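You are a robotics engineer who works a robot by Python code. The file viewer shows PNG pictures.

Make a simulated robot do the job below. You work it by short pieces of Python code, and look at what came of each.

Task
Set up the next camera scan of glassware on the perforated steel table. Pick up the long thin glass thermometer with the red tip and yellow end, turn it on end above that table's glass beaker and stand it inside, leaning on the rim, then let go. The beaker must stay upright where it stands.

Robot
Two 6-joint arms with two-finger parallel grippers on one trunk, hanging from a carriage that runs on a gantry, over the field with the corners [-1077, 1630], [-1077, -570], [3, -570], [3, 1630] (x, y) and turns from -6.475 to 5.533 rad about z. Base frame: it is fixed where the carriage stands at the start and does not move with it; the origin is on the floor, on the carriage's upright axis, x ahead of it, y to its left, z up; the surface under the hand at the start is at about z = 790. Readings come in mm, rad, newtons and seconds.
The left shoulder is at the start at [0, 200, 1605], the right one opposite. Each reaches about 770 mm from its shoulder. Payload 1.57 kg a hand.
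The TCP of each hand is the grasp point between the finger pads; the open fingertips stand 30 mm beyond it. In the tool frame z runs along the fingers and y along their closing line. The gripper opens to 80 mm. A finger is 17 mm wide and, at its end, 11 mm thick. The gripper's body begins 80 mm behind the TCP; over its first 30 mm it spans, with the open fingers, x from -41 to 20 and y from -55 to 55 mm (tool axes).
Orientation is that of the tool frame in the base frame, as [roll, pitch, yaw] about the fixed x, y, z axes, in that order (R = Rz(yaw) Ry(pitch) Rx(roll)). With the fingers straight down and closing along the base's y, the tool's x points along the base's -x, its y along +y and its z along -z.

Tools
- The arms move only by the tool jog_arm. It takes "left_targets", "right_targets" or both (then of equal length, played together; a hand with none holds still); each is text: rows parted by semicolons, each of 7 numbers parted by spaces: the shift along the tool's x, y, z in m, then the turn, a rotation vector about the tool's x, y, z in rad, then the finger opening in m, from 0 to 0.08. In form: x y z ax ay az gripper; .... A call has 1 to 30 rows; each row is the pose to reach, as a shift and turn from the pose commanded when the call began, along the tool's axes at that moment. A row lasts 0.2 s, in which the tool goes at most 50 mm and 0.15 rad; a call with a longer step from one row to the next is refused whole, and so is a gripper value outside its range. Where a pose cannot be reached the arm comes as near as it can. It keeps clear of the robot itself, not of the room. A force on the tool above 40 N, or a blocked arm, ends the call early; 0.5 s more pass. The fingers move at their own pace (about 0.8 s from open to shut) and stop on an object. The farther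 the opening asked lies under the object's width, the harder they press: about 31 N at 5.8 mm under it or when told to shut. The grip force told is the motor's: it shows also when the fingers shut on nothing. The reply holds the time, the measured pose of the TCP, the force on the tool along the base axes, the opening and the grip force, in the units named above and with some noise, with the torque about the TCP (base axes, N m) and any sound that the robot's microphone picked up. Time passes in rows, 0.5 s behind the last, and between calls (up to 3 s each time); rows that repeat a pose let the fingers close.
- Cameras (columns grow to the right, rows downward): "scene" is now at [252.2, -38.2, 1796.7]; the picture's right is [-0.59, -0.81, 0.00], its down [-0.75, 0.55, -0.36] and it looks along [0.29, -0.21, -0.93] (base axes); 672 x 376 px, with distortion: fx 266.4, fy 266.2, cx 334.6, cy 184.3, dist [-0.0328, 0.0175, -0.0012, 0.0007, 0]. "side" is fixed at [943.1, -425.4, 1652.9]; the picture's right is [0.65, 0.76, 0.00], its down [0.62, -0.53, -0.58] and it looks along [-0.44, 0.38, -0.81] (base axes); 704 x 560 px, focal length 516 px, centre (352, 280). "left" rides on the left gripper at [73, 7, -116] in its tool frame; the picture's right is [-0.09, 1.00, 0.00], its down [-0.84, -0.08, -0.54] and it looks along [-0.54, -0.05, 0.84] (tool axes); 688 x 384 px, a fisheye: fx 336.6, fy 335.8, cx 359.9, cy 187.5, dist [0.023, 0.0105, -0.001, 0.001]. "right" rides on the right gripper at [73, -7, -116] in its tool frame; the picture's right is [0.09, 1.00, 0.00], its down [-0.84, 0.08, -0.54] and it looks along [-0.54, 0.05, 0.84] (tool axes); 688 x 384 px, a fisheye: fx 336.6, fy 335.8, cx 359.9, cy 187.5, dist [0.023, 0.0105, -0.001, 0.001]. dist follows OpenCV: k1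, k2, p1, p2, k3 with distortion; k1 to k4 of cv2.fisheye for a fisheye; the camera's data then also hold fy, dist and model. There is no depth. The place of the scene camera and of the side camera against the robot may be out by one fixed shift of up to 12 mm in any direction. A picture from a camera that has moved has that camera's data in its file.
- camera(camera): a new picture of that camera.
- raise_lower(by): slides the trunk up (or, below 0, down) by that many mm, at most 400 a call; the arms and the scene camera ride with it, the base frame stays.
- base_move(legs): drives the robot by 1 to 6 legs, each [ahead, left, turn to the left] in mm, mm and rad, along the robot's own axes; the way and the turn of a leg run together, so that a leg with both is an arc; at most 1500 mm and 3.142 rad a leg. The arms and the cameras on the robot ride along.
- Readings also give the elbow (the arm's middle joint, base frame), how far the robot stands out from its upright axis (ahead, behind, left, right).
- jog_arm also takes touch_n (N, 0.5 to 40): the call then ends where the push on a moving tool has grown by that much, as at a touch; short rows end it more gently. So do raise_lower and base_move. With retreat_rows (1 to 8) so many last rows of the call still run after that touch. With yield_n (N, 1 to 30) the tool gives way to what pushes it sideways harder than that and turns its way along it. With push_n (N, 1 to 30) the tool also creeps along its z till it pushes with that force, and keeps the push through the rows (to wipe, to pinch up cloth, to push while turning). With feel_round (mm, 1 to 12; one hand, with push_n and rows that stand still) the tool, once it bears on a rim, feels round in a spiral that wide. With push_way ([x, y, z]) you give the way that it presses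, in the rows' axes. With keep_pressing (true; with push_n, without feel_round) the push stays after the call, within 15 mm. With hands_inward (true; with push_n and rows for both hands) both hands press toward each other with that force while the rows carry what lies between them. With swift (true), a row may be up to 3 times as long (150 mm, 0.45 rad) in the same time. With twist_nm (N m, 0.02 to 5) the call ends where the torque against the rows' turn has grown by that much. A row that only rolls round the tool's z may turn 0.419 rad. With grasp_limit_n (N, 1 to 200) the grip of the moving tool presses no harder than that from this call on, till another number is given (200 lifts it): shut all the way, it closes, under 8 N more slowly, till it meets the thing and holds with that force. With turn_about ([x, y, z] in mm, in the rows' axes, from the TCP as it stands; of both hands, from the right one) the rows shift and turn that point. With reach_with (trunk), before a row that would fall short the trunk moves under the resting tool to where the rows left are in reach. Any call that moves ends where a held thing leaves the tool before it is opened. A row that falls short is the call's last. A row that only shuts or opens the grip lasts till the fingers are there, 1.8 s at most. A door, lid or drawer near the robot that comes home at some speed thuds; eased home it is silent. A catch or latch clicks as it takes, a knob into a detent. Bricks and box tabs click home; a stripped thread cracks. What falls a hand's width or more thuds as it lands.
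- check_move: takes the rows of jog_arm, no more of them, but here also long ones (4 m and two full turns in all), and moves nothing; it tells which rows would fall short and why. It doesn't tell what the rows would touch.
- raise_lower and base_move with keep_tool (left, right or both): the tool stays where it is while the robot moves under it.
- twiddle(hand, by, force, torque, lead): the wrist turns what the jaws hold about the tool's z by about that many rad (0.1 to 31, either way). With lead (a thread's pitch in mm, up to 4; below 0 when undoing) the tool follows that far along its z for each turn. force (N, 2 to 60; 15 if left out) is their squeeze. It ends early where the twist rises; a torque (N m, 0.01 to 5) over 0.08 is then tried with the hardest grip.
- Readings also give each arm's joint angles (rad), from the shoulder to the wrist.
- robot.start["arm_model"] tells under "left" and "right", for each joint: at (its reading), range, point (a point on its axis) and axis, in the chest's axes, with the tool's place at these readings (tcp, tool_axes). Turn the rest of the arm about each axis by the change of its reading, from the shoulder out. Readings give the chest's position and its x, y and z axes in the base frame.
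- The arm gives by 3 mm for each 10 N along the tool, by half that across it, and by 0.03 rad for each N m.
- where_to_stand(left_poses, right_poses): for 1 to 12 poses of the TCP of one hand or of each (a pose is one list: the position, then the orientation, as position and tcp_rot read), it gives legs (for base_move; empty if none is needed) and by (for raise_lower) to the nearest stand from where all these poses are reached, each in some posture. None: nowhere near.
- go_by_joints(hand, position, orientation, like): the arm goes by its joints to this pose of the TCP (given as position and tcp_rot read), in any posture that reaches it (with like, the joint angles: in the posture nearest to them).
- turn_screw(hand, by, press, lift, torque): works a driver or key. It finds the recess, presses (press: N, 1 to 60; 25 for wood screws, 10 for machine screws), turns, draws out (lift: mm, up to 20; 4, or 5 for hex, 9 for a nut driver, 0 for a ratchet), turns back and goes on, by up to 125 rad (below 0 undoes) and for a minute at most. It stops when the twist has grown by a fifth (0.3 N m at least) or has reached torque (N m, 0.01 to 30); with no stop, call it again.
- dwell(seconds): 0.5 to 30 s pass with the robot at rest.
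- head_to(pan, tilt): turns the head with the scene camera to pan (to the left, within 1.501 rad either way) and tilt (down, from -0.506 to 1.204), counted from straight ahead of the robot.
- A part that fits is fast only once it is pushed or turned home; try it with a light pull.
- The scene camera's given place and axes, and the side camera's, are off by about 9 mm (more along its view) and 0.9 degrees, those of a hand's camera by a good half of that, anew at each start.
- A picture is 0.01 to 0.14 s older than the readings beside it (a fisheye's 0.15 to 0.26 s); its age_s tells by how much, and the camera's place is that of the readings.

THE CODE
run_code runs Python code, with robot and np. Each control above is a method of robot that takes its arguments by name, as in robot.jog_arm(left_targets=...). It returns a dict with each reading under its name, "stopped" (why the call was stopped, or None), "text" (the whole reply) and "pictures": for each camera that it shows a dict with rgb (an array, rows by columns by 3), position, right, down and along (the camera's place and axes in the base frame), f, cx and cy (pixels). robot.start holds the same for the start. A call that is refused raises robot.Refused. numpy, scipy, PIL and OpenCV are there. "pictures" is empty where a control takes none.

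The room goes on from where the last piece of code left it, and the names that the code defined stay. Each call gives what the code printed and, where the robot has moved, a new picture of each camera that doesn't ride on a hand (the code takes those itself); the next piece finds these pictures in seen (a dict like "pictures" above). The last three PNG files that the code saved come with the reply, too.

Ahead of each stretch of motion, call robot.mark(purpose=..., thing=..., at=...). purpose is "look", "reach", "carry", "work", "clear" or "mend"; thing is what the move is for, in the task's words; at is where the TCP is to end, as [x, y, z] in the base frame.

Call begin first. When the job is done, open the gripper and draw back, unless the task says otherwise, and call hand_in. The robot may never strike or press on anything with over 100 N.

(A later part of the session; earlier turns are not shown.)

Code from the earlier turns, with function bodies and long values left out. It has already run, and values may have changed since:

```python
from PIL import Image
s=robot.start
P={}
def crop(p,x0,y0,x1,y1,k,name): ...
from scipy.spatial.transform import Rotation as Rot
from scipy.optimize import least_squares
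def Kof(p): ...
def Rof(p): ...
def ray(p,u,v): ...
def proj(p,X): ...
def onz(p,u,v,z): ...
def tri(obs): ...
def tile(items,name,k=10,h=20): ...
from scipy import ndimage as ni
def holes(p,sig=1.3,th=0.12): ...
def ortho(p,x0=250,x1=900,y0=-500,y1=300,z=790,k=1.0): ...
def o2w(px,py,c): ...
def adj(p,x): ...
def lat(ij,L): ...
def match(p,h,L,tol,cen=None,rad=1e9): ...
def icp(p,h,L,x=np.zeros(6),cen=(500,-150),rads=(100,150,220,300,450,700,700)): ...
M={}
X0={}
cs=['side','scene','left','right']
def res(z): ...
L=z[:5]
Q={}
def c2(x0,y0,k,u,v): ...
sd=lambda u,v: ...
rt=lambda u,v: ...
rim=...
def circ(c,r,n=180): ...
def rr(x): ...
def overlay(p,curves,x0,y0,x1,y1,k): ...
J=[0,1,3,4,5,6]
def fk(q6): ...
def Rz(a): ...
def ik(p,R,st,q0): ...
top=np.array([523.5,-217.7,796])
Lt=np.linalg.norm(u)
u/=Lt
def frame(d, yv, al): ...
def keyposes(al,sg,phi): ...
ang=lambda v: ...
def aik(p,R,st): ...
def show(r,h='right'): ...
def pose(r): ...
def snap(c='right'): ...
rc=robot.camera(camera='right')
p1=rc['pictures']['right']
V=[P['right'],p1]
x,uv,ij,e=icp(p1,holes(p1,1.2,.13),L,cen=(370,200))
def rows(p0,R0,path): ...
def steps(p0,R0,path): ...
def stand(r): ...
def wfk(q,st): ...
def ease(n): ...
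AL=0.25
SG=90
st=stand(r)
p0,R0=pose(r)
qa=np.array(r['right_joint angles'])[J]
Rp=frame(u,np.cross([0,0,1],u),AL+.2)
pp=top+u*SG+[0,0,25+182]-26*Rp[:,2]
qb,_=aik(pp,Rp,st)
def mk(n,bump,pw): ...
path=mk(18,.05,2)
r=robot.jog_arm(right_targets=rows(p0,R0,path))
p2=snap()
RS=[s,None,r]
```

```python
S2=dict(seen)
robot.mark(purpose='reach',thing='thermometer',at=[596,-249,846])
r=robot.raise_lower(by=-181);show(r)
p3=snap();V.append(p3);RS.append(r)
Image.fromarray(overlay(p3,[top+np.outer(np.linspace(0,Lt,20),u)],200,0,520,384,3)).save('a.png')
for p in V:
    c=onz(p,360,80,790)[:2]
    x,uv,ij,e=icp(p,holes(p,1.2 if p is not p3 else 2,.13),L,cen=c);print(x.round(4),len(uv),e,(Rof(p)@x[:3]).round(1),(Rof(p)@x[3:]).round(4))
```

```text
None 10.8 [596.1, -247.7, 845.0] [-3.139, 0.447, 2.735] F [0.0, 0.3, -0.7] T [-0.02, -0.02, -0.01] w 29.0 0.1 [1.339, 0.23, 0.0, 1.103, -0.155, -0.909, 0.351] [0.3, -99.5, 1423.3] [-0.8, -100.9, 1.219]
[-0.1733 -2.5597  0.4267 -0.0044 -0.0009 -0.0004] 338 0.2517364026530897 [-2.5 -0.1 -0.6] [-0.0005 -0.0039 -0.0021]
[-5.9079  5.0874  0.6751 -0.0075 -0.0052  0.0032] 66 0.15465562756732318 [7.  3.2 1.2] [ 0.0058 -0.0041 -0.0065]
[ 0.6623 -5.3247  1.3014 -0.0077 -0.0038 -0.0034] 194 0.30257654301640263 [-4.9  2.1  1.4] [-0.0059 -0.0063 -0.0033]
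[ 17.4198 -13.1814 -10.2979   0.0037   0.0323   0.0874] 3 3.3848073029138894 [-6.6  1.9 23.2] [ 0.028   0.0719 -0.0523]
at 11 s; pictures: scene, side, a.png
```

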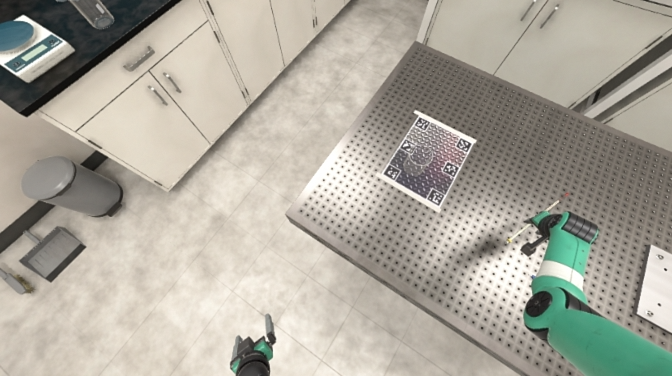

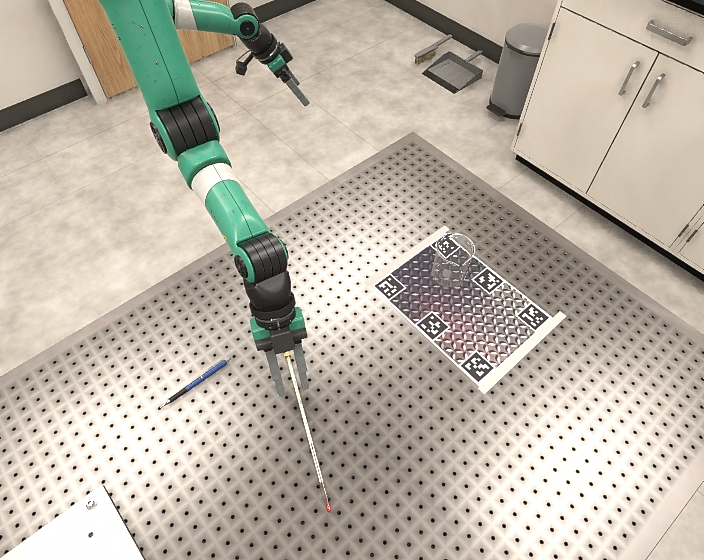

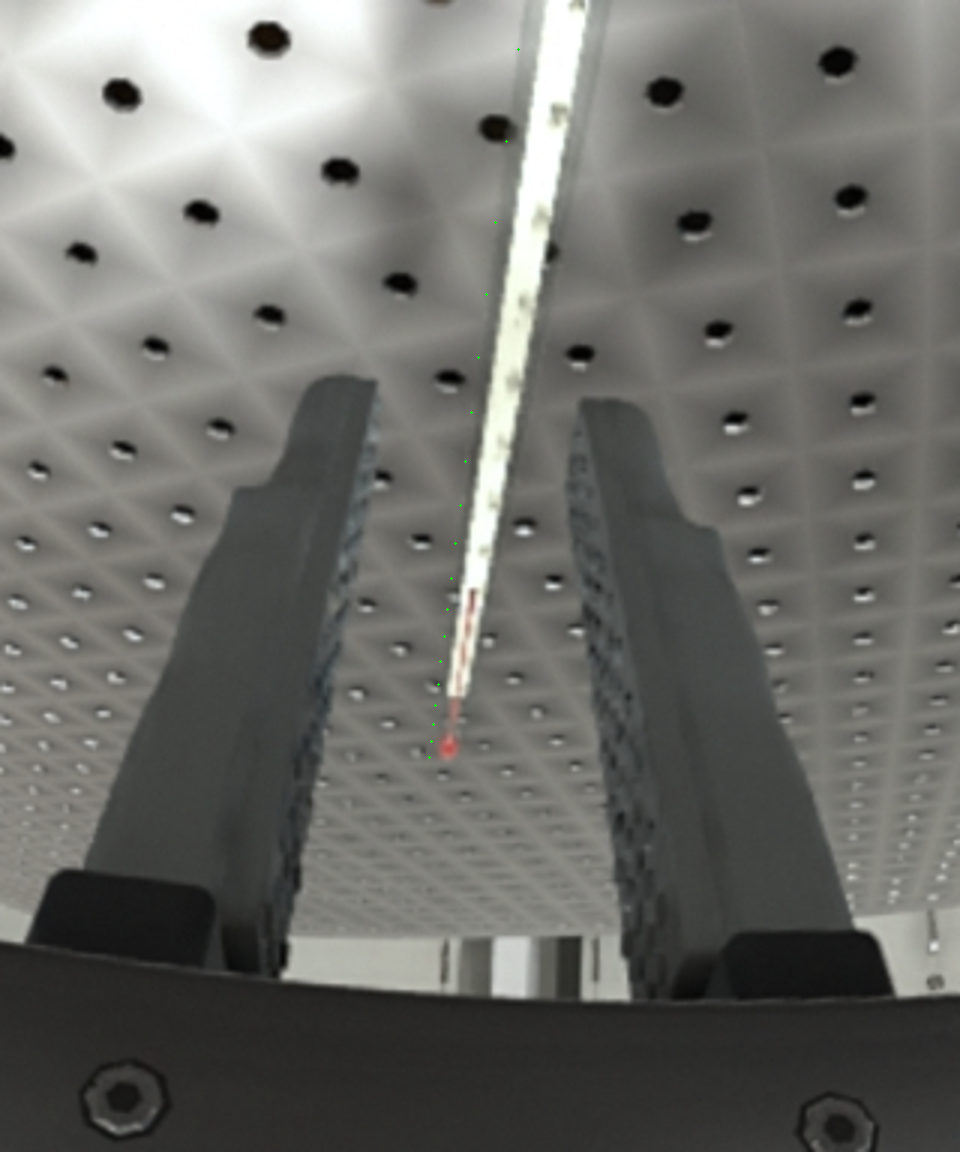

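```python
def match(p,h,L,tol,cen=None,rad=1e9):
    W=np.array([onz(p,u_,v,L[2]) for u_,v in h]);c,s_=np.cos(L[3]),np.sin(L[3])
    d=(W[:,:2]-L[:2])@np.array([[c,-s_],[s_,c]])/L[4];ij=np.round(d)
    ok=(np.linalg.norm(d-ij,axis=1)*L[4]<tol)&(W[:,0]>260)&(W[:,0]<1000)&(W[:,1]>-500)&(W[:,1]<380)&~((W[:,0]>490)&(W[:,0]<835)&(W[:,1]>-20)&(W[:,1]<245))
    ok&=np.linalg.norm(W[:,:2]-p['position'][:2],axis=1)<1.3*(p['position'][2]-L[2])
    if cen is not None: ok&=np.linalg.norm(W[:,:2]-cen,axis=1)<rad
    return h[ok],ij[ok]
MV=[]
for p,x0 in zip(V,[[0,-2.5,0,-.004,0,0],[-6,5,0,-.007,-.005,.003],[.6,-5.3,1.3,-.0077,-.0038,-.0034],[.6,-5.3,1.3,-.0077,-.0038,-.0034]]):
    x,uv,ij,e=icp(p,holes(p,1.4 if p is not p3 else 3.2,.13),L,np.array(x0,float),cen=onz(p,360,80,790)[:2]);MV.append((uv,ij));print(x.round(4),len(uv),e)
# nominal camera in tool
pt,Rt=pose(r);Ct=Rt.T@(p3['position']-pt);CR=Rof(p3)@Rt;print(Ct,CR)
def toolcam(y):
    q=dict(p3);q['position']=Ct.copy();q['right'],q['down'],q['along']=CR;return adj(q,y)
def toolof(p):
    R=Rof(p).T@CR;return p['position']-R@Ct,R
def cal(p,y,n=np.zeros(6)):
    _,R=toolof(p);return adj(p,np.r_[R@y[:3],R@y[3:]]+n)
# fingertip inner near corners
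ft=[(c2(200,90,4,285,130),-40),(c2(200,90,4,988,198),40),(c2(200,0,3,377,381),-14.5),(c2(200,0,3,580,399),14.5)]
for uv,w in ft: print(np.round(uv,1),proj(toolcam(np.zeros(6)),[[8.5,w,30],[6,w,30],[-8.5,w,30]]).round(1).tolist())
print(c2(200,90,4,287,250),c2(200,90,4,961,312))
def res2(z,usef):
    L_=z[:5];y=z[5:11];o=[y[:3]/3,y[3:]/.006]
    for i,p in enumerate(V):
        n=z[11+6*i:17+6*i];uv,ij=MV[i]
        o+=[(proj(cal(p,y,n),lat(ij,L_))-uv).ravel()/.8,n[:3]/.6,n[3:]/.0015]
    if usef:
        tc=toolcam(y)
        o.append([(onz(tc,*uv,30)[1]-w)/.5 for uv,w in ft])
    return np.concatenate(o)
for usef in (0,1):
    rr_=least_squares(res2,np.r_[L,np.zeros(30)],args=(usef,),x_scale='jac');z=rr_.x
    print(z[:5].round(4),z[5:11].round(4),np.sqrt(np.diag(np.linalg.inv(rr_.jac.T@rr_.jac)))[:11].round(4));print(z[11:].reshape(-1,6).round(4))
    print([onz(toolcam(z[5:11]),*uv,30).round(1) for uv,w in ft])
```

```text
[-0.1875 -2.8325  0.2826 -0.0036 -0.0009 -0.0002] 272 0.22955604664698054
[-5.5456  3.8387  0.3711 -0.0037 -0.0043  0.0037] 111 0.1665158645245669
[-0.1221 -5.674   0.6756 -0.0069 -0.0063 -0.0031] 145 0.25112998832231975
[ 2.0971 -6.4743  1.4447 -0.0051 -0.0049 -0.0021] 35 0.37818711092589874
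[  72.90128296   -7.01325098 -116.76924789] [[ 0.09514829  0.99552838 -0.0008389 ]
 [-0.83699781  0.07957958 -0.54137649]
 [-0.53893935  0.05220823  0.84074893]]
[270.9 122.1] [[278.1, 128.7], [278.2, 133.4], [278.8, 159.8]]
[446.6 139.1] [[442.8, 143.0], [441.8, 147.5], [435.9, 172.7]]
[325.3 126.7] [[331.0, 132.4], [330.7, 137.2], [329.1, 163.6]]
[393.  132.7] [[391.7, 137.7], [390.9, 142.4], [386.9, 168.4]]
(271.375, 152.125) (439.875, 167.625)
[ 524.2342 -214.0173  790.0872   -0.0001   25.4809] [-5.7955  2.4209  2.5512  0.0037 -0.0026 -0.0023] [0.7879 1.2073 2.3103 0.0025 0.0582 0.6738 0.9915 2.0635 0.0012 0.0012 0.0025]
[[-0.0001  0.3832  0.3427  0.0004  0.0011 -0.0005]
 [-0.1039  0.1287 -0.0637 -0.0014 -0.0001  0.003 ]
 [-0.54   -0.1309 -0.5122 -0.0005 -0.001  -0.0013]
 [ 0.644  -0.381   0.2332  0.0003 -0.0017 -0.0008]]
[array([  6.4, -40.9,  30. ]), array([ 5.8, 42.6, 30. ]), array([  6. , -15.1,  30. ]), array([ 6.1, 16.4, 30. ])]
[ 525.041  -215.1152  784.99     -0.0005   25.5292] [-5.3811  1.7713  7.2611  0.0037 -0.0024 -0.0019] [0.7395 0.4395 1.1626 0.0016 0.055  0.6514 0.2909 0.9175 0.0011 0.0012 0.0017]
[[ 0.6829  0.0048  0.5272  0.0003  0.0006 -0.0007]
 [-0.0108  0.2773  0.0921 -0.001  -0.0003  0.0029]
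 [-0.8847 -0.0369 -0.4889 -0.0005 -0.0006 -0.0014]
 [ 0.2126 -0.2452 -0.1305  0.0004 -0.0013 -0.0008]]
[array([  8.8, -40.4,  30. ]), array([ 8.2, 40.4, 30. ]), array([  8.5, -15.4,  30. ]), array([ 8.5, 15.1, 30. ])]
at 11 s; pictures: none, as the robot has not moved
```

```python
L2=z[:5].copy();HE=z[5:11].copy();NV=z[11:].reshape(-1,6).copy()
VC=[cal(p,HE,n) for p,n in zip(V,NV)];TC=toolcam(HE)
for c in cs:
    uv,ij=M[c]
    X0[c]=least_squares(lambda y:(proj(adj(P[c],y),lat(ij,L2))-uv).ravel(),X0[c],x_scale='jac').x;Q[c]=adj(P[c],X0[c]);print(c,X0[c].round(4))
v3=lambda a,b:(VC[3],*c2(200,0,3,a,b))
T={}
for n,a,b,c in [('yel',(163,116),(748,170),None),('top',(158,86),(772,115),None),('scale_end',(370,885),(215,897),(456,697)),('red',(411,1035),(150,988),(449,746)),('tip',(415,1062),(140,1003),(447,757))]:
    T[n]=tri([sd(*a),rt(*b)]+([v3(*c)] if c else []));print(n,T[n])
rim['r1']=[];Q['r1']=VC[1]
r_=least_squares(rr,[600,140,885,37]);B=r_.x;print(B)
for a in [(566,0),(525,0),(607,0),(503,400),(474,590)]: print(onz(*v3(*a),790.5),Rt.T@(onz(*v3(*a),790.5)-pt))
cur=[circ(B,B[3],40),circ([B[0],B[1],786],34,40)]
Image.fromarray(overlay(VC[1],cur,50,55,200,205,7)).save('a.png')
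crop(p3,330,0,430,100,10,'b.png')
```

```text
side [ 1.9996 12.699  -9.0363  0.0001 -0.0033  0.0014]
scene [15.4493  9.8755 -9.4006 -0.0042 -0.0114 -0.0049]
left [ 5.1243  2.8049 -7.4005  0.0022  0.0041  0.0016]
right [ 6.4735  2.1916 -6.3736 -0.0045 -0.0005  0.001 ]
yel (array([ 539.10445279, -217.12665898,  794.53899362]), [array([0., 0.]), array([0., 0.])])
top (array([ 529.13168064, -213.11542362,  793.0261177 ]), [array([-0.6,  0.4]), array([1.1, 0.3])])
scale_end (array([ 754.62724752, -309.99319227,  790.83572207]), [array([ 0. , -0.1]), array([-0.2,  0.3]), array([ 0.2, -0.5])])
red (array([ 790.84412039, -325.68970227,  792.4184862 ]), [array([-0. ,  0.1]), array([ 0.2, -0.1]), array([-0.1,  0.3])])
tip (array([ 796.72521781, -328.64021247,  793.5616426 ]), [array([ 0.2, -0.1]), array([-0. ,  0.1]), array([-0.2, -0.1])])
[605.11109444 144.50399994 873.93083183  37.49992644]
[ 555.31814559 -224.27299964  790.5       ] [65.68977686  5.46362813 28.93503032]
[ 553.87790114 -229.37375085  790.5       ] [65.06357692  0.20992737 29.24882782]
[ 556.68248029 -219.14916504  790.5       ] [66.38707977 10.7084211  28.58717184]
[ 630.41397638 -256.56450783  790.5       ] [-8.02293967  5.59539305 64.26976342]
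[ 696.30302915 -284.68329128  790.5       ] [-72.6222116    5.90725328  95.23539062]
at 11 s; pictures: a.png, b.png
```

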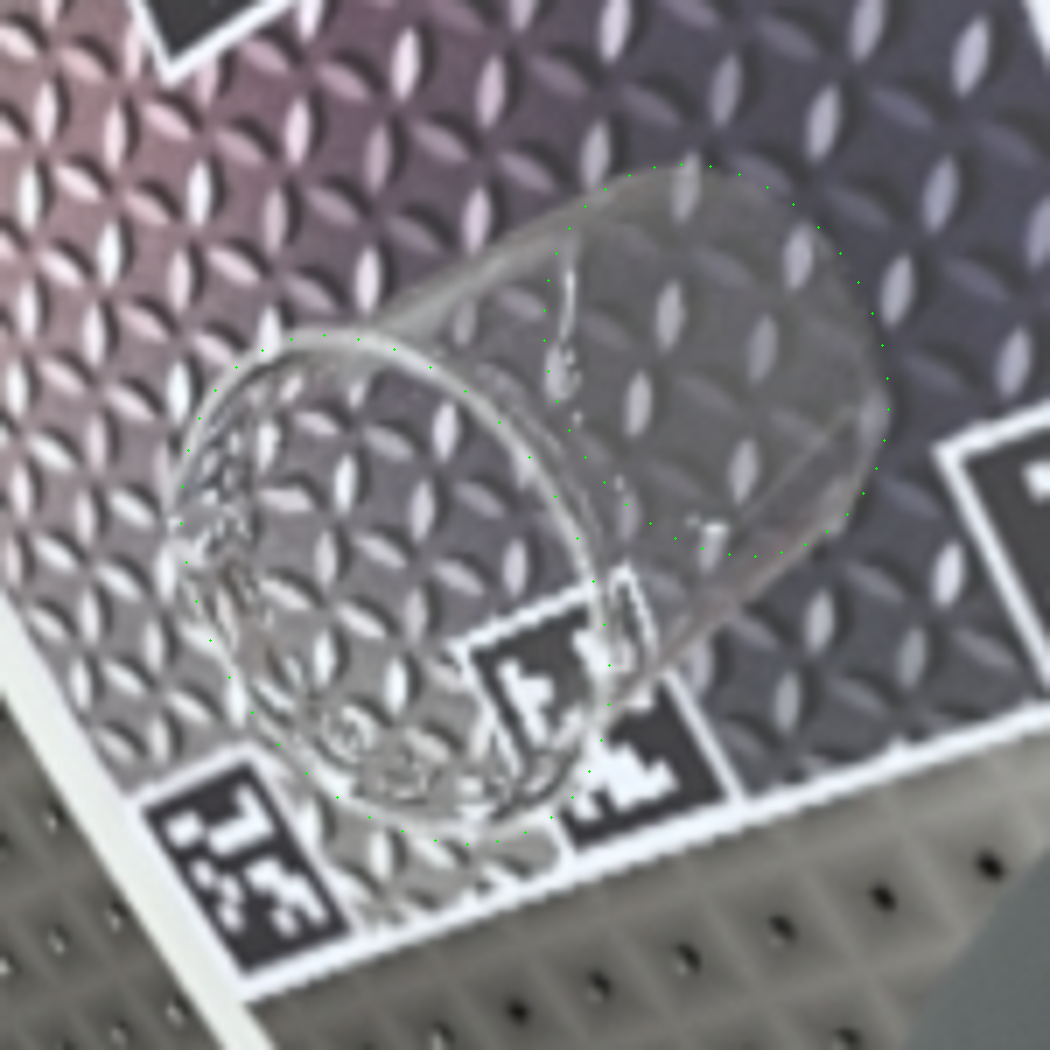

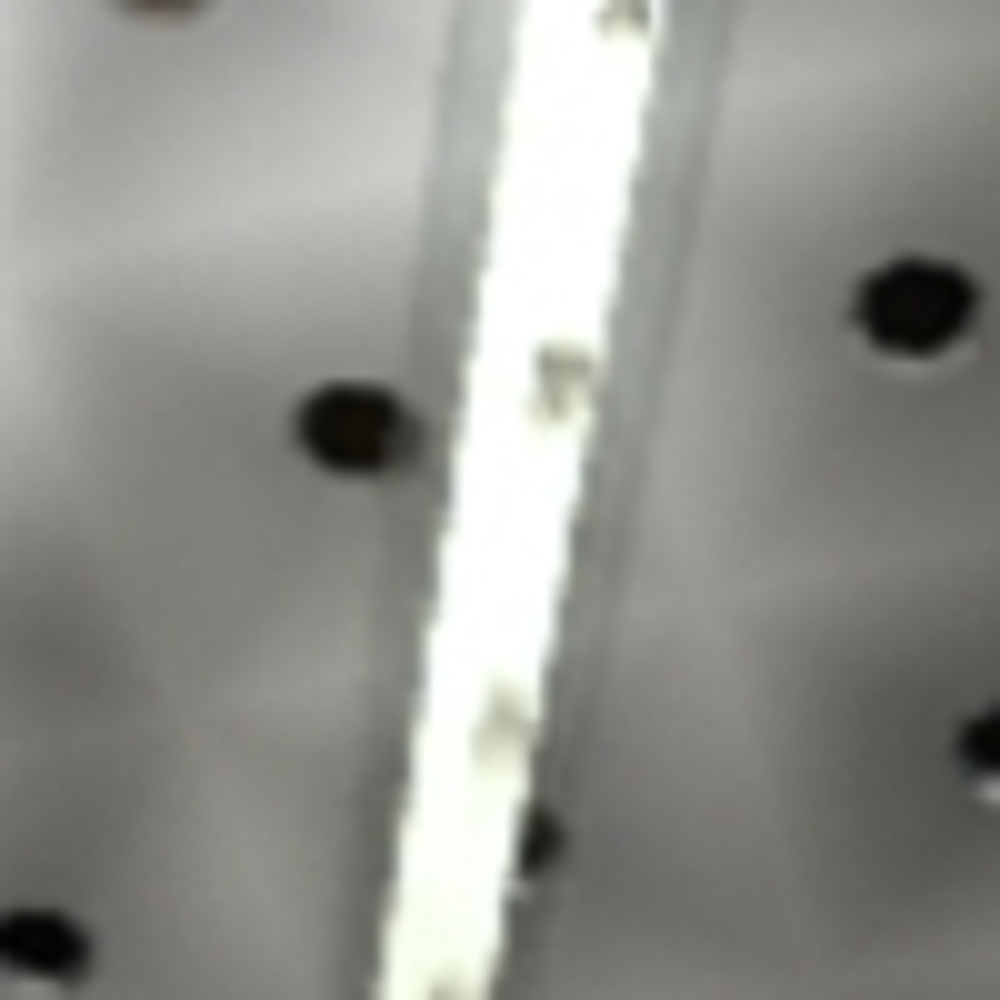

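```python
a_=onz(*v3(566,0),792);b_=onz(*v3(474,590),792);u=(b_-a_)/np.linalg.norm(b_-a_)
top=a_+u*((T['top'][0]-a_)@u);Lt=(T['tip'][0]-top)@u;print(top,u,Lt)
AL=0.27;SG=88
Rg=frame(u,np.cross([0,0,1],u),AL);g=top+u*SG
ftip=g+Rg[:,2]*((792-(786.5+8.5*np.sin(AL)))/np.cos(AL));pg=ftip-30*Rg[:,2]
st=stand(r);p0,R0=pose(r);print(pg,aik(pg,Rg,st))
def slerp(Ra,Rb,t): return Ra@Rot.from_rotvec(Rot.from_matrix(Ra.T@Rb).as_rotvec()*t).as_matrix()
path=[]
for tl,tz,tr in [(.3,.12,.1),(.65,.27,.26),(.9,.43,.44),(1,.58,.6),(1,.7,.74),(1,.78,.85),(1,.84,.93),(1,.89,1),(1,.93,1),(1,.965,1),(1,1,1)]:
    path.append((p0+(pg-p0)*[tl,tl,tz],slerp(R0,Rg,tr),30))
print([aik(p,R,st)[0][4].round(2) for p,R,_ in path])
ck=robot.check_move(right_targets=rows(p0,R0,path))['text'];print(ck)
if ck.startswith('every'):
    robot.mark(purpose='reach',thing='thermometer',at=[float(v) for v in pg.round()])
    r=robot.jog_arm(right_targets=rows(p0,R0,path),touch_n=3);show(r)
    p4=snap();Image.fromarray(overlay(cal(p4,HE),[top+np.outer(np.linspace(0,Lt,20),u)],200,0,520,384,3)).save('a.png')
```

```text
[ 529.10501697 -213.17765099  792.        ] [ 0.91917289 -0.3938543   0.        ] 291.46465809842346
[ 603.45944477 -245.0376104   817.6803441 ] (array([ 1.35801369,  0.48183932,  0.6210891 , -0.09228367, -0.84377973,  0.31346835]), np.float64(9.111776519030627))
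[np.float64(-0.9), np.float64(-0.9), np.float64(-0.9), np.float64(-0.9), np.float64(-0.89), np.float64(-0.89), np.float64(-0.88), np.float64(-0.87), np.float64(-0.86), np.float64(-0.85), np.float64(-0.84)]
every row is in reach
stopped in row 11 (right hand): the force on the tool changed by as much as was asked; the commanded pose now lies on the row's line, as far along as the tool got 13.5 [603.6, -245.3, 821.9] [3.139, 0.273, 2.736] F [-0.2, 0.2, -1.1] T [0.01, -0.01, -0.01] w 29.0 0.0 [1.36, 0.471, 0.0, 0.658, -0.089, -0.867, 0.309] [0.3, -99.6, 1423.2] [-0.8, -101.0, 1.219]
at 13 s; pictures: scene, side, a.png
```

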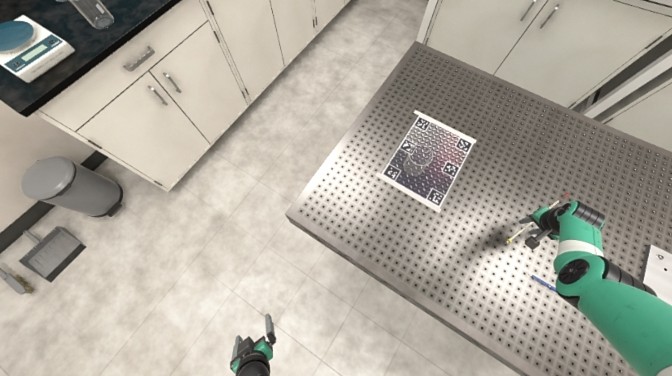

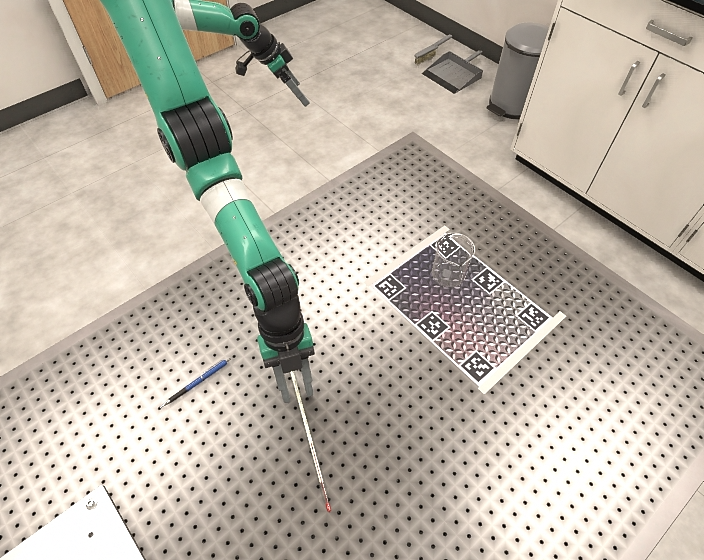

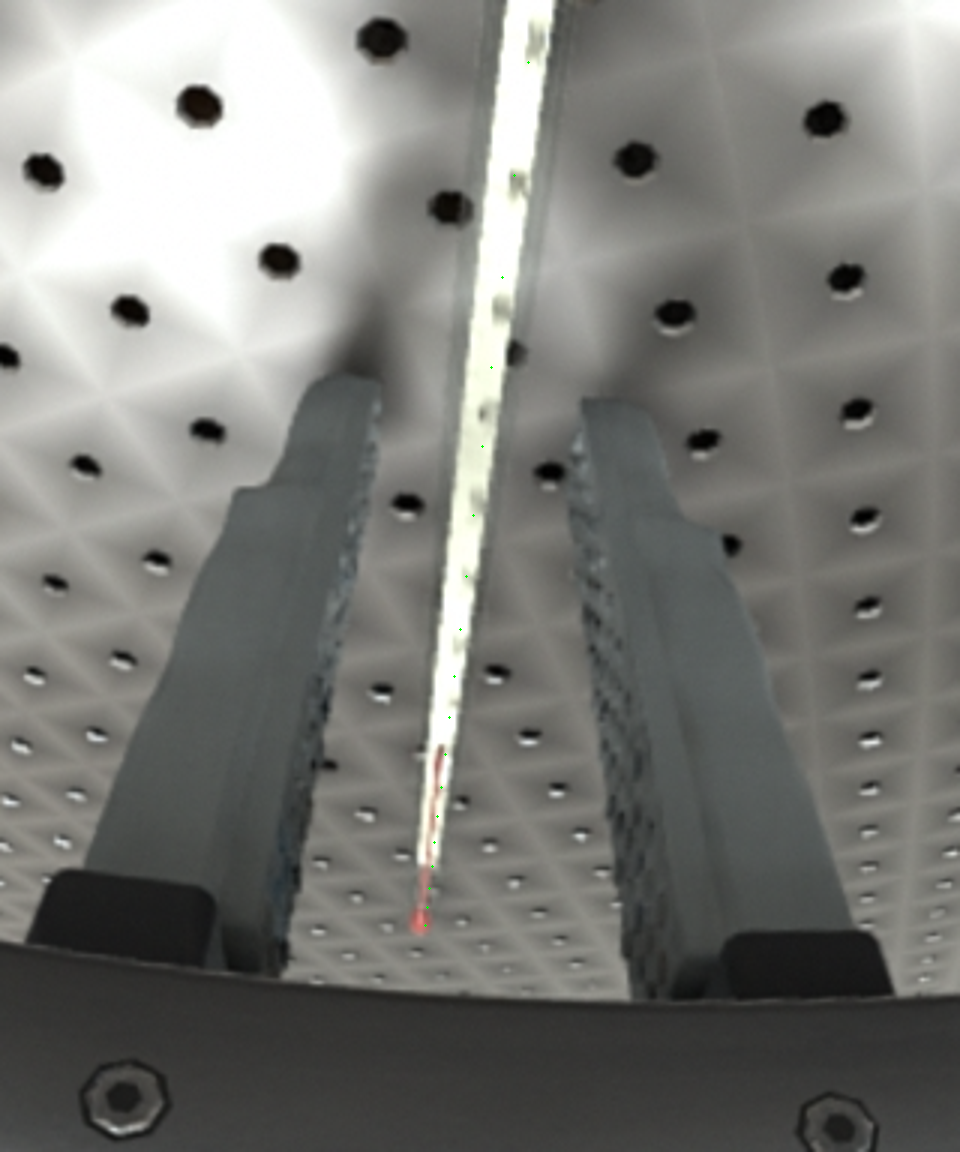

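```python
robot.mark(purpose='reach',thing='thermometer',at=[604,-245,822])
r=robot.jog_arm(right_targets='0 0 0 0 0 0 0',grasp_limit_n=22);show(r);print(r['text'])
rg=r
p5=snap();crop(p5,200,0,520,384,3,'a.png')
V.append(p4);x,uv,ij,e=icp(p4,holes(p4,3.5,.13),L,np.array([2,-6.4,1.4,-.005,-.005,-.002]),cen=onz(p4,360,80,790)[:2]);MV.append((uv,ij));print(x.round(4),len(uv),e)
def res3(z):
    tc=toolcam(z[5:11])
    return np.r_[res2(z,0),(z[2]-790)/.5,np.mean([onz(tc,*uv,30)[1] for uv,w in ft])/.3]
z=least_squares(res3,np.r_[L,np.zeros(36)],x_scale='jac').x
L2=z[:5].copy();HE=z[5:11].copy();NV=z[11:].reshape(-1,6).copy();print(L2,HE,NV.round(4))
VC=[cal(p,HE,n) for p,n in zip(V,NV)];TC=toolcam(HE)
for c in cs:
    uv,ij=M[c]
    X0[c]=least_squares(lambda y:(proj(adj(P[c],y),lat(ij,L2))-uv).ravel(),X0[c],x_scale='jac').x;Q[c]=adj(P[c],X0[c]);print(c,X0[c].round(4))
for n,a,b,c in [('yel',(163,116),(748,170),None),('top',(158,86),(772,115),None),('scale_end',(370,885),(215,897),(456,697)),('red',(411,1035),(150,988),(449,746)),('tip',(415,1062),(140,1003),(447,757))]:
    T[n]=tri([sd(*a),rt(*b)]+([v3(*c)] if c else []));print(n,T[n])
Q['r1']=VC[1];rim['r1']=[c2(50,55,7,*a) for a in [(325,335),(400,350),(500,420),(575,535),(605,660),(575,790),(470,835),(370,815),(205,410),(255,355)]]
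r_=least_squares(rr,[600,140,885,37]);B=r_.x;print(B,r_.fun.round(1))
```

```text
None 15.2 [602.5, -246.4, 821.0] [3.141, 0.271, 2.736] F [0.4, 0.3, 0.4] T [0.01, 0.02, 0.01] w 9.5 19.2 [1.361, 0.466, 0.0, 0.667, -0.089, -0.873, 0.307] [0.3, -99.5, 1423.2] [-0.8, -100.9, 1.219]
t: 15.2
left_position: [-75.4, 270.8, 819.4]
left_tcp_rot: [3.139, 0.499, -1.927]
left_ft_force: [-0.1, -1.0, 0.2]
left_mean force: [0.02, 0.06, -0.18]
left_wrist_torque: [0.0, -0.05, 0.04]
left_gripper_width: 80.0
left_finger_force: 0.1
left_joint angles: [0.0, -0.115, 0.0, 1.381, -0.002, -0.764, 0.002]
left_elbow: [-187.4, -31.4, 1118.4]
right_position: [602.5, -246.4, 821.0]
right_tcp_rot: [3.141, 0.271, 2.736]
right_ft_force: [0.4, 0.3, 0.4]
right_mean force: [-0.22, -0.11, 0.14]
right_wrist_torque: [0.01, 0.02, 0.01]
right_gripper_width: 9.5
right_finger_force: 19.2
right_joint angles: [1.361, 0.466, 0.0, 0.667, -0.089, -0.873, 0.307]
right_elbow: [351.7, -192.4, 1169.1]
right joints allow a turn about the tool's z of: [2.618, -3.316]
trunk travel left (down, up): [-423.0, 213.0]
robot x, y, heading: [-0.8, -100.9, 1.219]
stands out: [343.0, 94.0, 263.0, 635.0]
chest position: [0.3, -99.5, 1423.2]
chest axes: [[0.349, 0.9371, 0.0], [-0.9371, 0.349, 0.0], [0.0, 0.0, 1.0]]
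head pan, tilt: [-0.63, 1.201]
[ 1.255  -4.6398 -0.0752 -0.0054  0.0002 -0.0006] 37 0.4693786765978441
[ 524.01975436 -214.96453984  789.92750038   -0.00175962   25.47794813] [-5.41240429  1.88984449  2.76850179  0.00426229 -0.00257436 -0.00065254] [[ 0.1087  0.3721  0.3705  0.0009  0.0011 -0.0007]
 [-0.1885  0.0659 -0.0448 -0.0014  0.0003  0.0029]
 [-0.3811 -0.454  -0.4343 -0.001  -0.0012 -0.0015]
 [ 0.8493 -0.8259  0.3917 -0.0001 -0.0019 -0.0009]
 [-0.3884  0.8419 -0.1788  0.0002  0.0006  0.0002]]
side [-0.1233 12.6976 -5.8229  0.0001 -0.0033  0.0001]
scene [15.189   9.9873 -6.4751 -0.0042 -0.0114 -0.0062]
left [ 5.2984  2.5172 -3.0139  0.0022  0.0041  0.0003]
right [ 5.8177  2.6964 -2.0875 -0.0045 -0.0005 -0.0003]
yel (array([ 538.05235098, -216.99035531,  799.45733472]), [array([0., 0.]), array([0., 0.])])
top (array([ 528.10484742, -212.9741459 ,  797.94749577]), [array([-0.6,  0.4]), array([1.1, 0.3])])
scale_end (array([ 753.01938161, -309.96696585,  795.85452931]), [array([ 0. , -0.1]), array([-0.2,  0.4]), array([ 0.3, -0.6])])
red (array([ 789.13799   , -325.68188104,  797.45780757]), [array([-0.1,  0.1]), array([ 0.2, -0. ]), array([-0.1,  0.2])])
tip (array([ 795.00177494, -328.63421441,  798.60300895]), [array([ 0.2, -0.1]), array([-0.1,  0.2]), array([-0.2, -0.2])])
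[604.3401328  143.71657852 878.69432309  37.33728491] [-1.1 -0.6 -0.3 -0.8 -0.5 -0.3 -1.  -1.7 -1.4 -0.2 -0.2  0.8  1.7  1.1  1.4  0.3  0.4  0.2  1.8  3.   0.5 -1.2 -0.   0.2  0.3 -0.  -0.5 -0.1 -1.2
 -0.2 -0.3 -0.2]
at 15 s; pictures: scene, side, a.png
```

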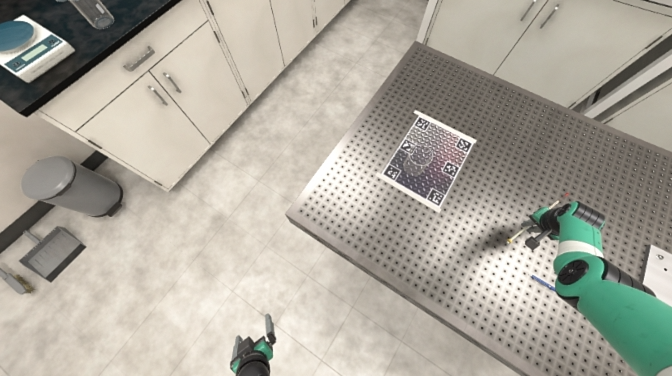

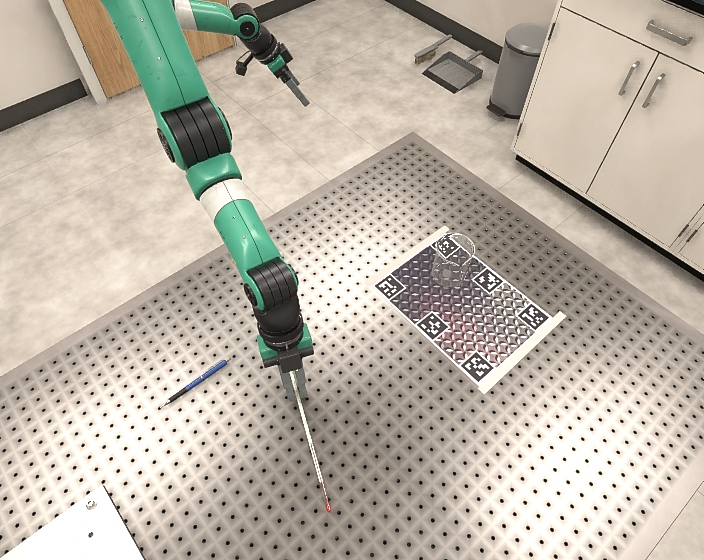

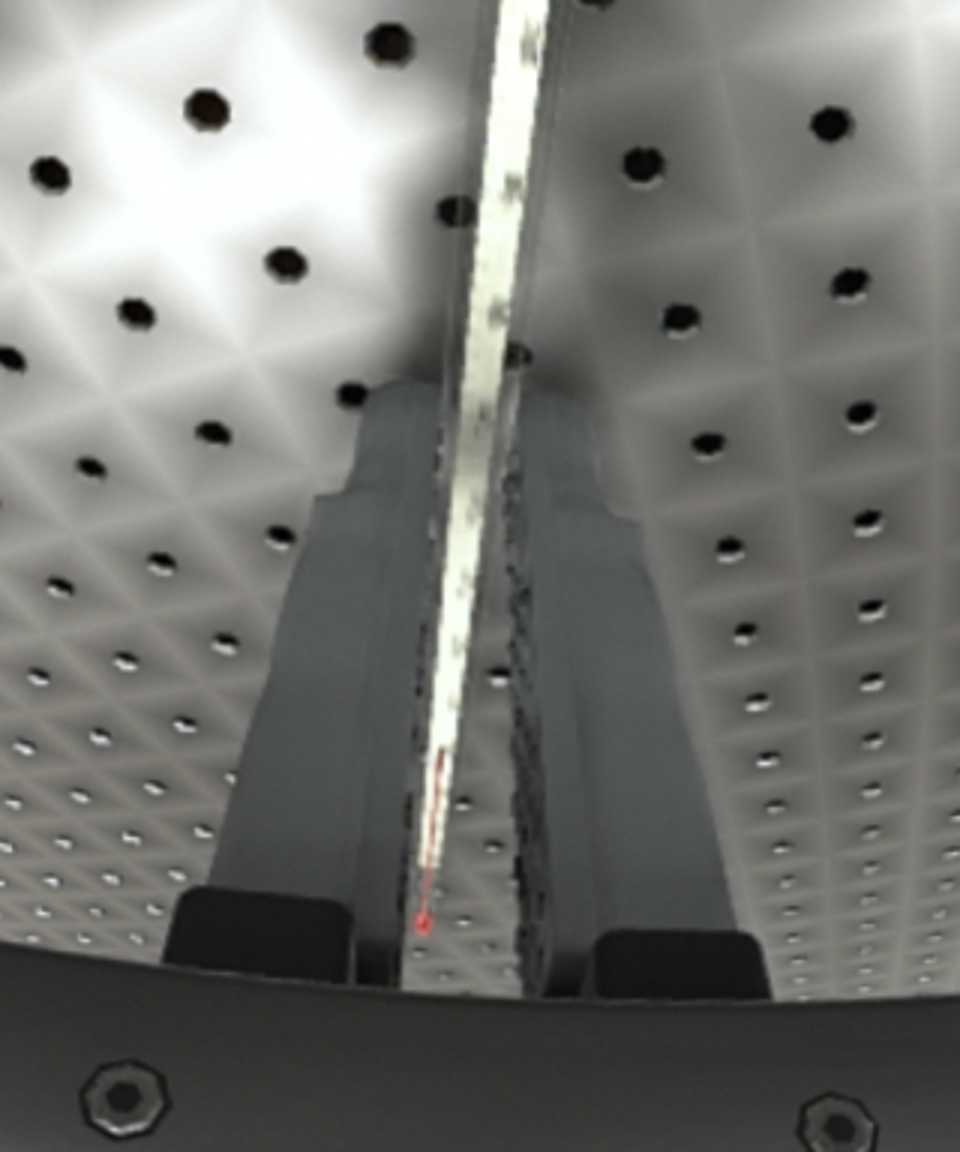

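```python
p0,R0=pose(rg);st=stand(rg)
tip_t=R0.T@(np.array([795,-328.6,796.5])-p0);top_t=R0.T@(np.array([528.1,-213,797])-p0);print(tip_t,top_t)
tip_t[1]=0;top_t[1]=0;d_t=(tip_t-top_t)/np.linalg.norm(tip_t-top_t);print(proj(TC,[tip_t,tip_t-7*d_t]),c2(200,0,3,423,922))
PHI=np.radians(50)
def place(tipw,th,phi=None):
    phi=PHI if phi is None else phi
    e=np.array([np.cos(phi),np.sin(phi),0]);yv=np.cross([0,0,1],-e);d=-(e*np.sin(th)+np.array([0,0,np.cos(th)]))
    yt=np.array([0,1,0.])-d_t*d_t[1];yt/=np.linalg.norm(yt)
    R=np.c_[d,yv,np.cross(d,yv)]@np.c_[d_t,yt,np.cross(d_t,yt)].T
    return np.array(tipw)-R@tip_t,R
e=np.array([np.cos(PHI),np.sin(PHI),0]);b0=np.array([B[0],B[1],0])
for tw,th in [(b0+[0,0,915],0),(b0+[0,0,860],0),(b0-10*e+[0,0,820],.25),(b0-27*e+[0,0,797],.6)]:
    p,R=place(tw,th);print(p.round(),aik(p,R,st))
pv,Rv=place(b0+[0,0,912],0);qv=aik(pv,Rv,st)[0];qa=aik(p0,R0,st)[0]
R1=frame(u,np.cross([0,0,1],u),.56);p1_=p0+[3,0,52];q1=aik(p1_,R1,st)[0];print(qa,q1,qv)
lift=[(p0+(p1_-p0)*t,slerp(R0,R1,t**1.4),0) for t in ease(7)]
def ss(t): t=np.clip(t,0,1);return t*t*(3-2*t)
def trap(n,a=.2):
    t=(np.arange(n)+.5)/n;v=np.minimum(1,np.minimum(t,1-t)/a);return np.cumsum(v)/v.sum()
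def carry(q1,qv,n=24):
    out=[]
    for t in trap(n):
        tl=1-(1-t)**1.7
        out.append((*wfk(q1+(qv-q1)*np.array([t,tl,tl,t,tl,t])+np.array([0,0,.04,0,0,0])*np.sin(np.pi*t**2),st),0))
    return out
cp=carry(q1,qv)
print(steps(p0,R0,lift+cp))
for p,R,_ in lift+cp: print(p.round(),(p+R@tip_t).round(),(p+R@top_t).round(),aik(p,R,st)[0].round(2))
print(robot.check_move(right_targets=rows(p0,R0,lift[1:]+cp))['text'])
```

```text
[-195.11757166    0.37524775   79.63876204] [84.99094025  1.33393013  1.29642045]
[[339.4275424  308.52851799]
 [339.72089389 305.90929621]] (340.66666666666663, 307.0)
[ 589.  125. 1124.] (array([ 0.75890965,  0.09574058,  1.87191589,  0.58544707, -0.78431995,  2.58395532]), np.float64(165.36048272351405))
[ 589.  125. 1069.] (array([ 0.75890965,  0.07023355,  1.66931321,  0.75668638, -0.60471979,  2.36235753]), np.float64(128.38683906259604))
[ 616.  158. 1029.] (array([ 0.68476605,  0.27436456,  1.43950856,  0.44551146, -0.74302051,  2.6269219 ]), np.float64(91.3704785448698))
[650. 198. 983.] (array([ 0.60755185,  0.69426143,  0.77962933,  0.23598082, -0.80741967,  2.7711379 ]), np.float64(18.533163637979555))
[ 1.3621754   0.45915879  0.68002179 -0.087999   -0.87847716  0.30493443] [ 1.31182181  0.16149713  1.26883034 -0.2062231  -0.90213034  0.39162242] [ 0.75890965  0.09330742  1.86196598  0.59241181 -0.77402289  2.57416663]
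(np.float64(28.083147969609684), 0.14361127277411018)
[ 603. -246.  824.] [ 795. -329.  800.] [ 528. -214.  799.] [ 1.36  0.44  0.72 -0.09 -0.9   0.3 ]
[ 603. -246.  831.] [ 796. -329.  813.] [ 529. -215.  805.] [ 1.36  0.4   0.83 -0.09 -0.94  0.31]
[ 604. -246.  841.] [ 797. -329.  833.] [ 531. -215.  811.] [ 1.35  0.34  0.96 -0.11 -0.96  0.32]
[ 604. -246.  853.] [ 798. -329.  858.] [ 533. -216.  817.] [ 1.34  0.27  1.09 -0.14 -0.96  0.34]
[ 605. -246.  863.] [ 798. -329.  883.] [ 536. -217.  822.] [ 1.33  0.22  1.19 -0.17 -0.94  0.36]
[ 605. -246.  870.] [ 797. -328.  902.] [ 539. -218.  825.] [ 1.32  0.18  1.25 -0.19 -0.92  0.38]
[ 606. -246.  873.] [ 796. -328.  909.] [ 540. -218.  827.] [ 1.31  0.16  1.27 -0.21 -0.9   0.39]
[ 607. -244.  875.] [ 797. -328.  912.] [ 542. -215.  828.] [ 1.31  0.16  1.27 -0.2  -0.9   0.4 ]
[ 612. -239.  879.] [ 799. -327.  919.] [ 549. -207.  832.] [ 1.3   0.16  1.29 -0.19 -0.9   0.44]
[ 619. -229.  888.] [ 801. -326.  930.] [ 559. -192.  839.] [ 1.28  0.16  1.32 -0.17 -0.89  0.5 ]
[ 628. -215.  899.] [ 803. -324.  944.] [ 573. -172.  851.] [ 1.26  0.15  1.35 -0.14 -0.88  0.58]
[ 639. -196.  915.] [ 804. -320.  958.] [ 589. -146.  868.] [ 1.24  0.15  1.4  -0.1  -0.87  0.69]
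[ 648. -176.  932.] [ 803. -313.  970.] [ 605. -117.  888.] [ 1.21  0.14  1.45 -0.06 -0.86  0.8 ]
[ 656. -155.  949.] [ 802. -305.  978.] [618. -90. 910.] [ 1.18  0.14  1.5  -0.01 -0.85  0.91]
[ 662. -134.  966.] [ 800. -293.  982.] [628. -63. 935.] [ 1.15  0.13  1.54  0.03 -0.85  1.03]
[ 666. -113.  984.] [ 797. -279.  983.] [636. -37. 961.] [ 1.12  0.13  1.59  0.07 -0.84  1.14]
[ 668.  -92. 1001.] [ 793. -261.  981.] [642. -12. 988.] [ 1.09  0.12  1.63  0.11 -0.83  1.26]
[ 669.  -71. 1018.] [ 789. -239.  977.] [ 645.   10. 1016.] [ 1.06  0.12  1.67  0.15 -0.82  1.37]
[ 667.  -50. 1035.] [ 784. -214.  972.] [ 645.   31. 1044.] [ 1.04  0.11  1.71  0.19 -0.81  1.48]
[ 664.  -30. 1051.] [ 777. -186.  965.] [ 644.   50. 1071.] [ 1.01  0.11  1.74  0.23 -0.81  1.6 ]
[ 660.  -10. 1066.] [ 769. -153.  958.] [ 641.   67. 1098.] [ 0.98  0.11  1.78  0.28 -0.8   1.71]
[ 654.   10. 1080.] [ 759. -118.  950.] [ 637.   81. 1122.] [ 0.95  0.1   1.8   0.32 -0.79  1.82]
[ 646.   29. 1093.] [746. -81. 942.] [ 631.   94. 1145.] [ 0.92  0.1   1.83  0.36 -0.79  1.94]
[ 638.   47. 1103.] [729. -41. 935.] [ 626.  105. 1164.] [ 0.89  0.1   1.85  0.4  -0.79  2.05]
[ 629.   65. 1111.] [709.  -0. 928.] [ 620.  115. 1180.] [ 0.86  0.1   1.86  0.44 -0.78  2.16]
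[ 618.   82. 1117.] [685.  41. 922.] [ 615.  123. 1192.] [ 0.83  0.1   1.87  0.48 -0.78  2.28]
[ 608.   98. 1121.] [659.  79. 917.] [ 611.  131. 1199.] [ 0.81  0.09  1.87  0.52 -0.78  2.38]
[ 600.  110. 1122.] [636. 108. 914.] [ 608.  136. 1202.] [ 0.79  0.09  1.87  0.55 -0.77  2.47]
[ 594.  119. 1122.] [619. 128. 913.] [ 606.  140. 1203.] [ 0.77  0.09  1.87  0.57 -0.77  2.53]
[ 590.  124. 1122.] [608. 140. 912.] [ 605.  143. 1203.] [ 0.76  0.09  1.86  0.59 -0.77  2.56]
[ 589.  125. 1121.] [604. 144. 912.] [ 604.  144. 1203.] [ 0.76  0.09  1.86  0.59 -0.77  2.57]
every row is in reach
at 15 s; pictures: scene, side
```

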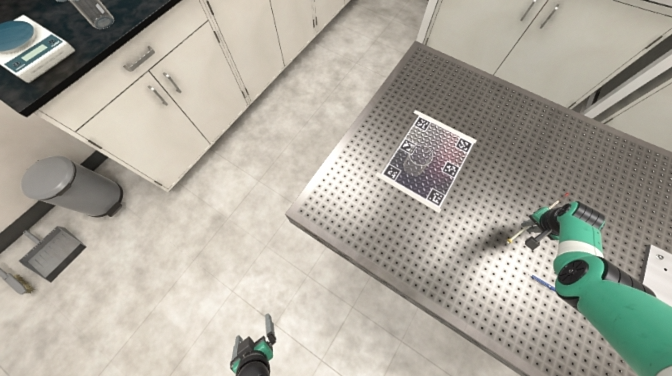

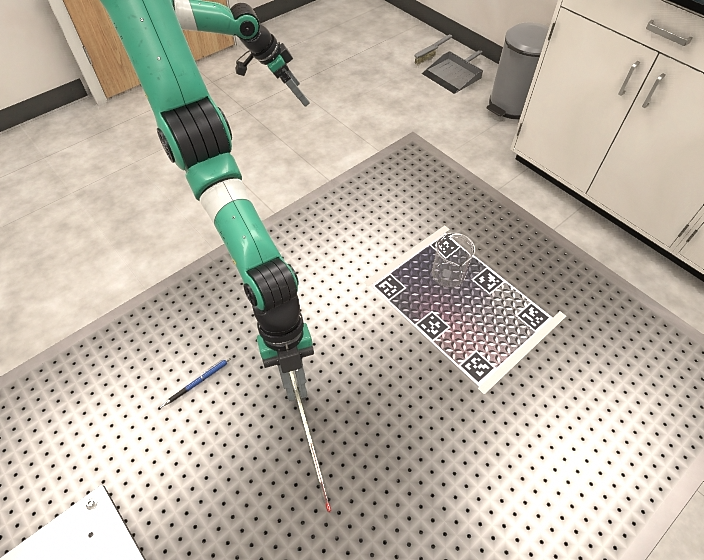

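```python
def redpos(p,x0=325,x1=365,y0=295,y1=330):
    a=p['rgb'][y0:y1,x0:x1].astype(float);m=np.clip(a[...,0]-(a[...,1]+a[...,2])/2-50,0,None)
    if m.sum()<50: return np.array([0,0.])
    v,u_=ni.center_of_mass(m);return np.array([u_+x0,v+y0])
robot.mark(purpose='carry',thing='thermometer',at=[float(v) for v in pv.round()])
r=robot.jog_arm(right_targets=rows(p0,R0,lift));show(r)
p6=snap();print(redpos(p5),redpos(p6));crop(p6,200,0,520,384,3,'a.png')
if r['stopped'] is None and r['right_gripper_width']>7 and np.linalg.norm(redpos(p5)-redpos(p6))<6:
    r=robot.jog_arm(right_targets=rows(p1_,R1,cp));show(r)
    p7=snap();print(redpos(p7))
    cur=[circ(B,B[3],40),circ([B[0],B[1],791],34,40)]
    Image.fromarray(overlay(cal(p7,HE),cur,200,0,520,384,3)).save('b.png')
```

```text
None 17.3 [606.0, -246.1, 872.4] [-3.14, 0.556, 2.738] F [0.0, 0.3, 0.5] T [0.02, 0.01, 0.02] w 9.5 19.6 [1.309, 0.169, 0.0, 1.258, -0.209, -0.902, 0.396] [0.2, -99.5, 1423.2] [-0.8, -100.9, 1.219]
[340.52294503 307.28038326] [340.31666667 306.82777778]
None 22.7 [589.6, 124.9, 1121.0] [-3.13, -1.296, 0.869] F [-0.3, -0.4, -0.4] T [0.02, 0.01, -0.01] w 9.5 19.5 [0.763, 0.098, 0.0, 1.857, 0.6, -0.78, 2.569] [0.3, -99.6, 1423.2] [-0.8, -100.9, 1.219]
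[339.94051282 305.96615385]
at 23 s; pictures: scene, side, a.png, b.png
```

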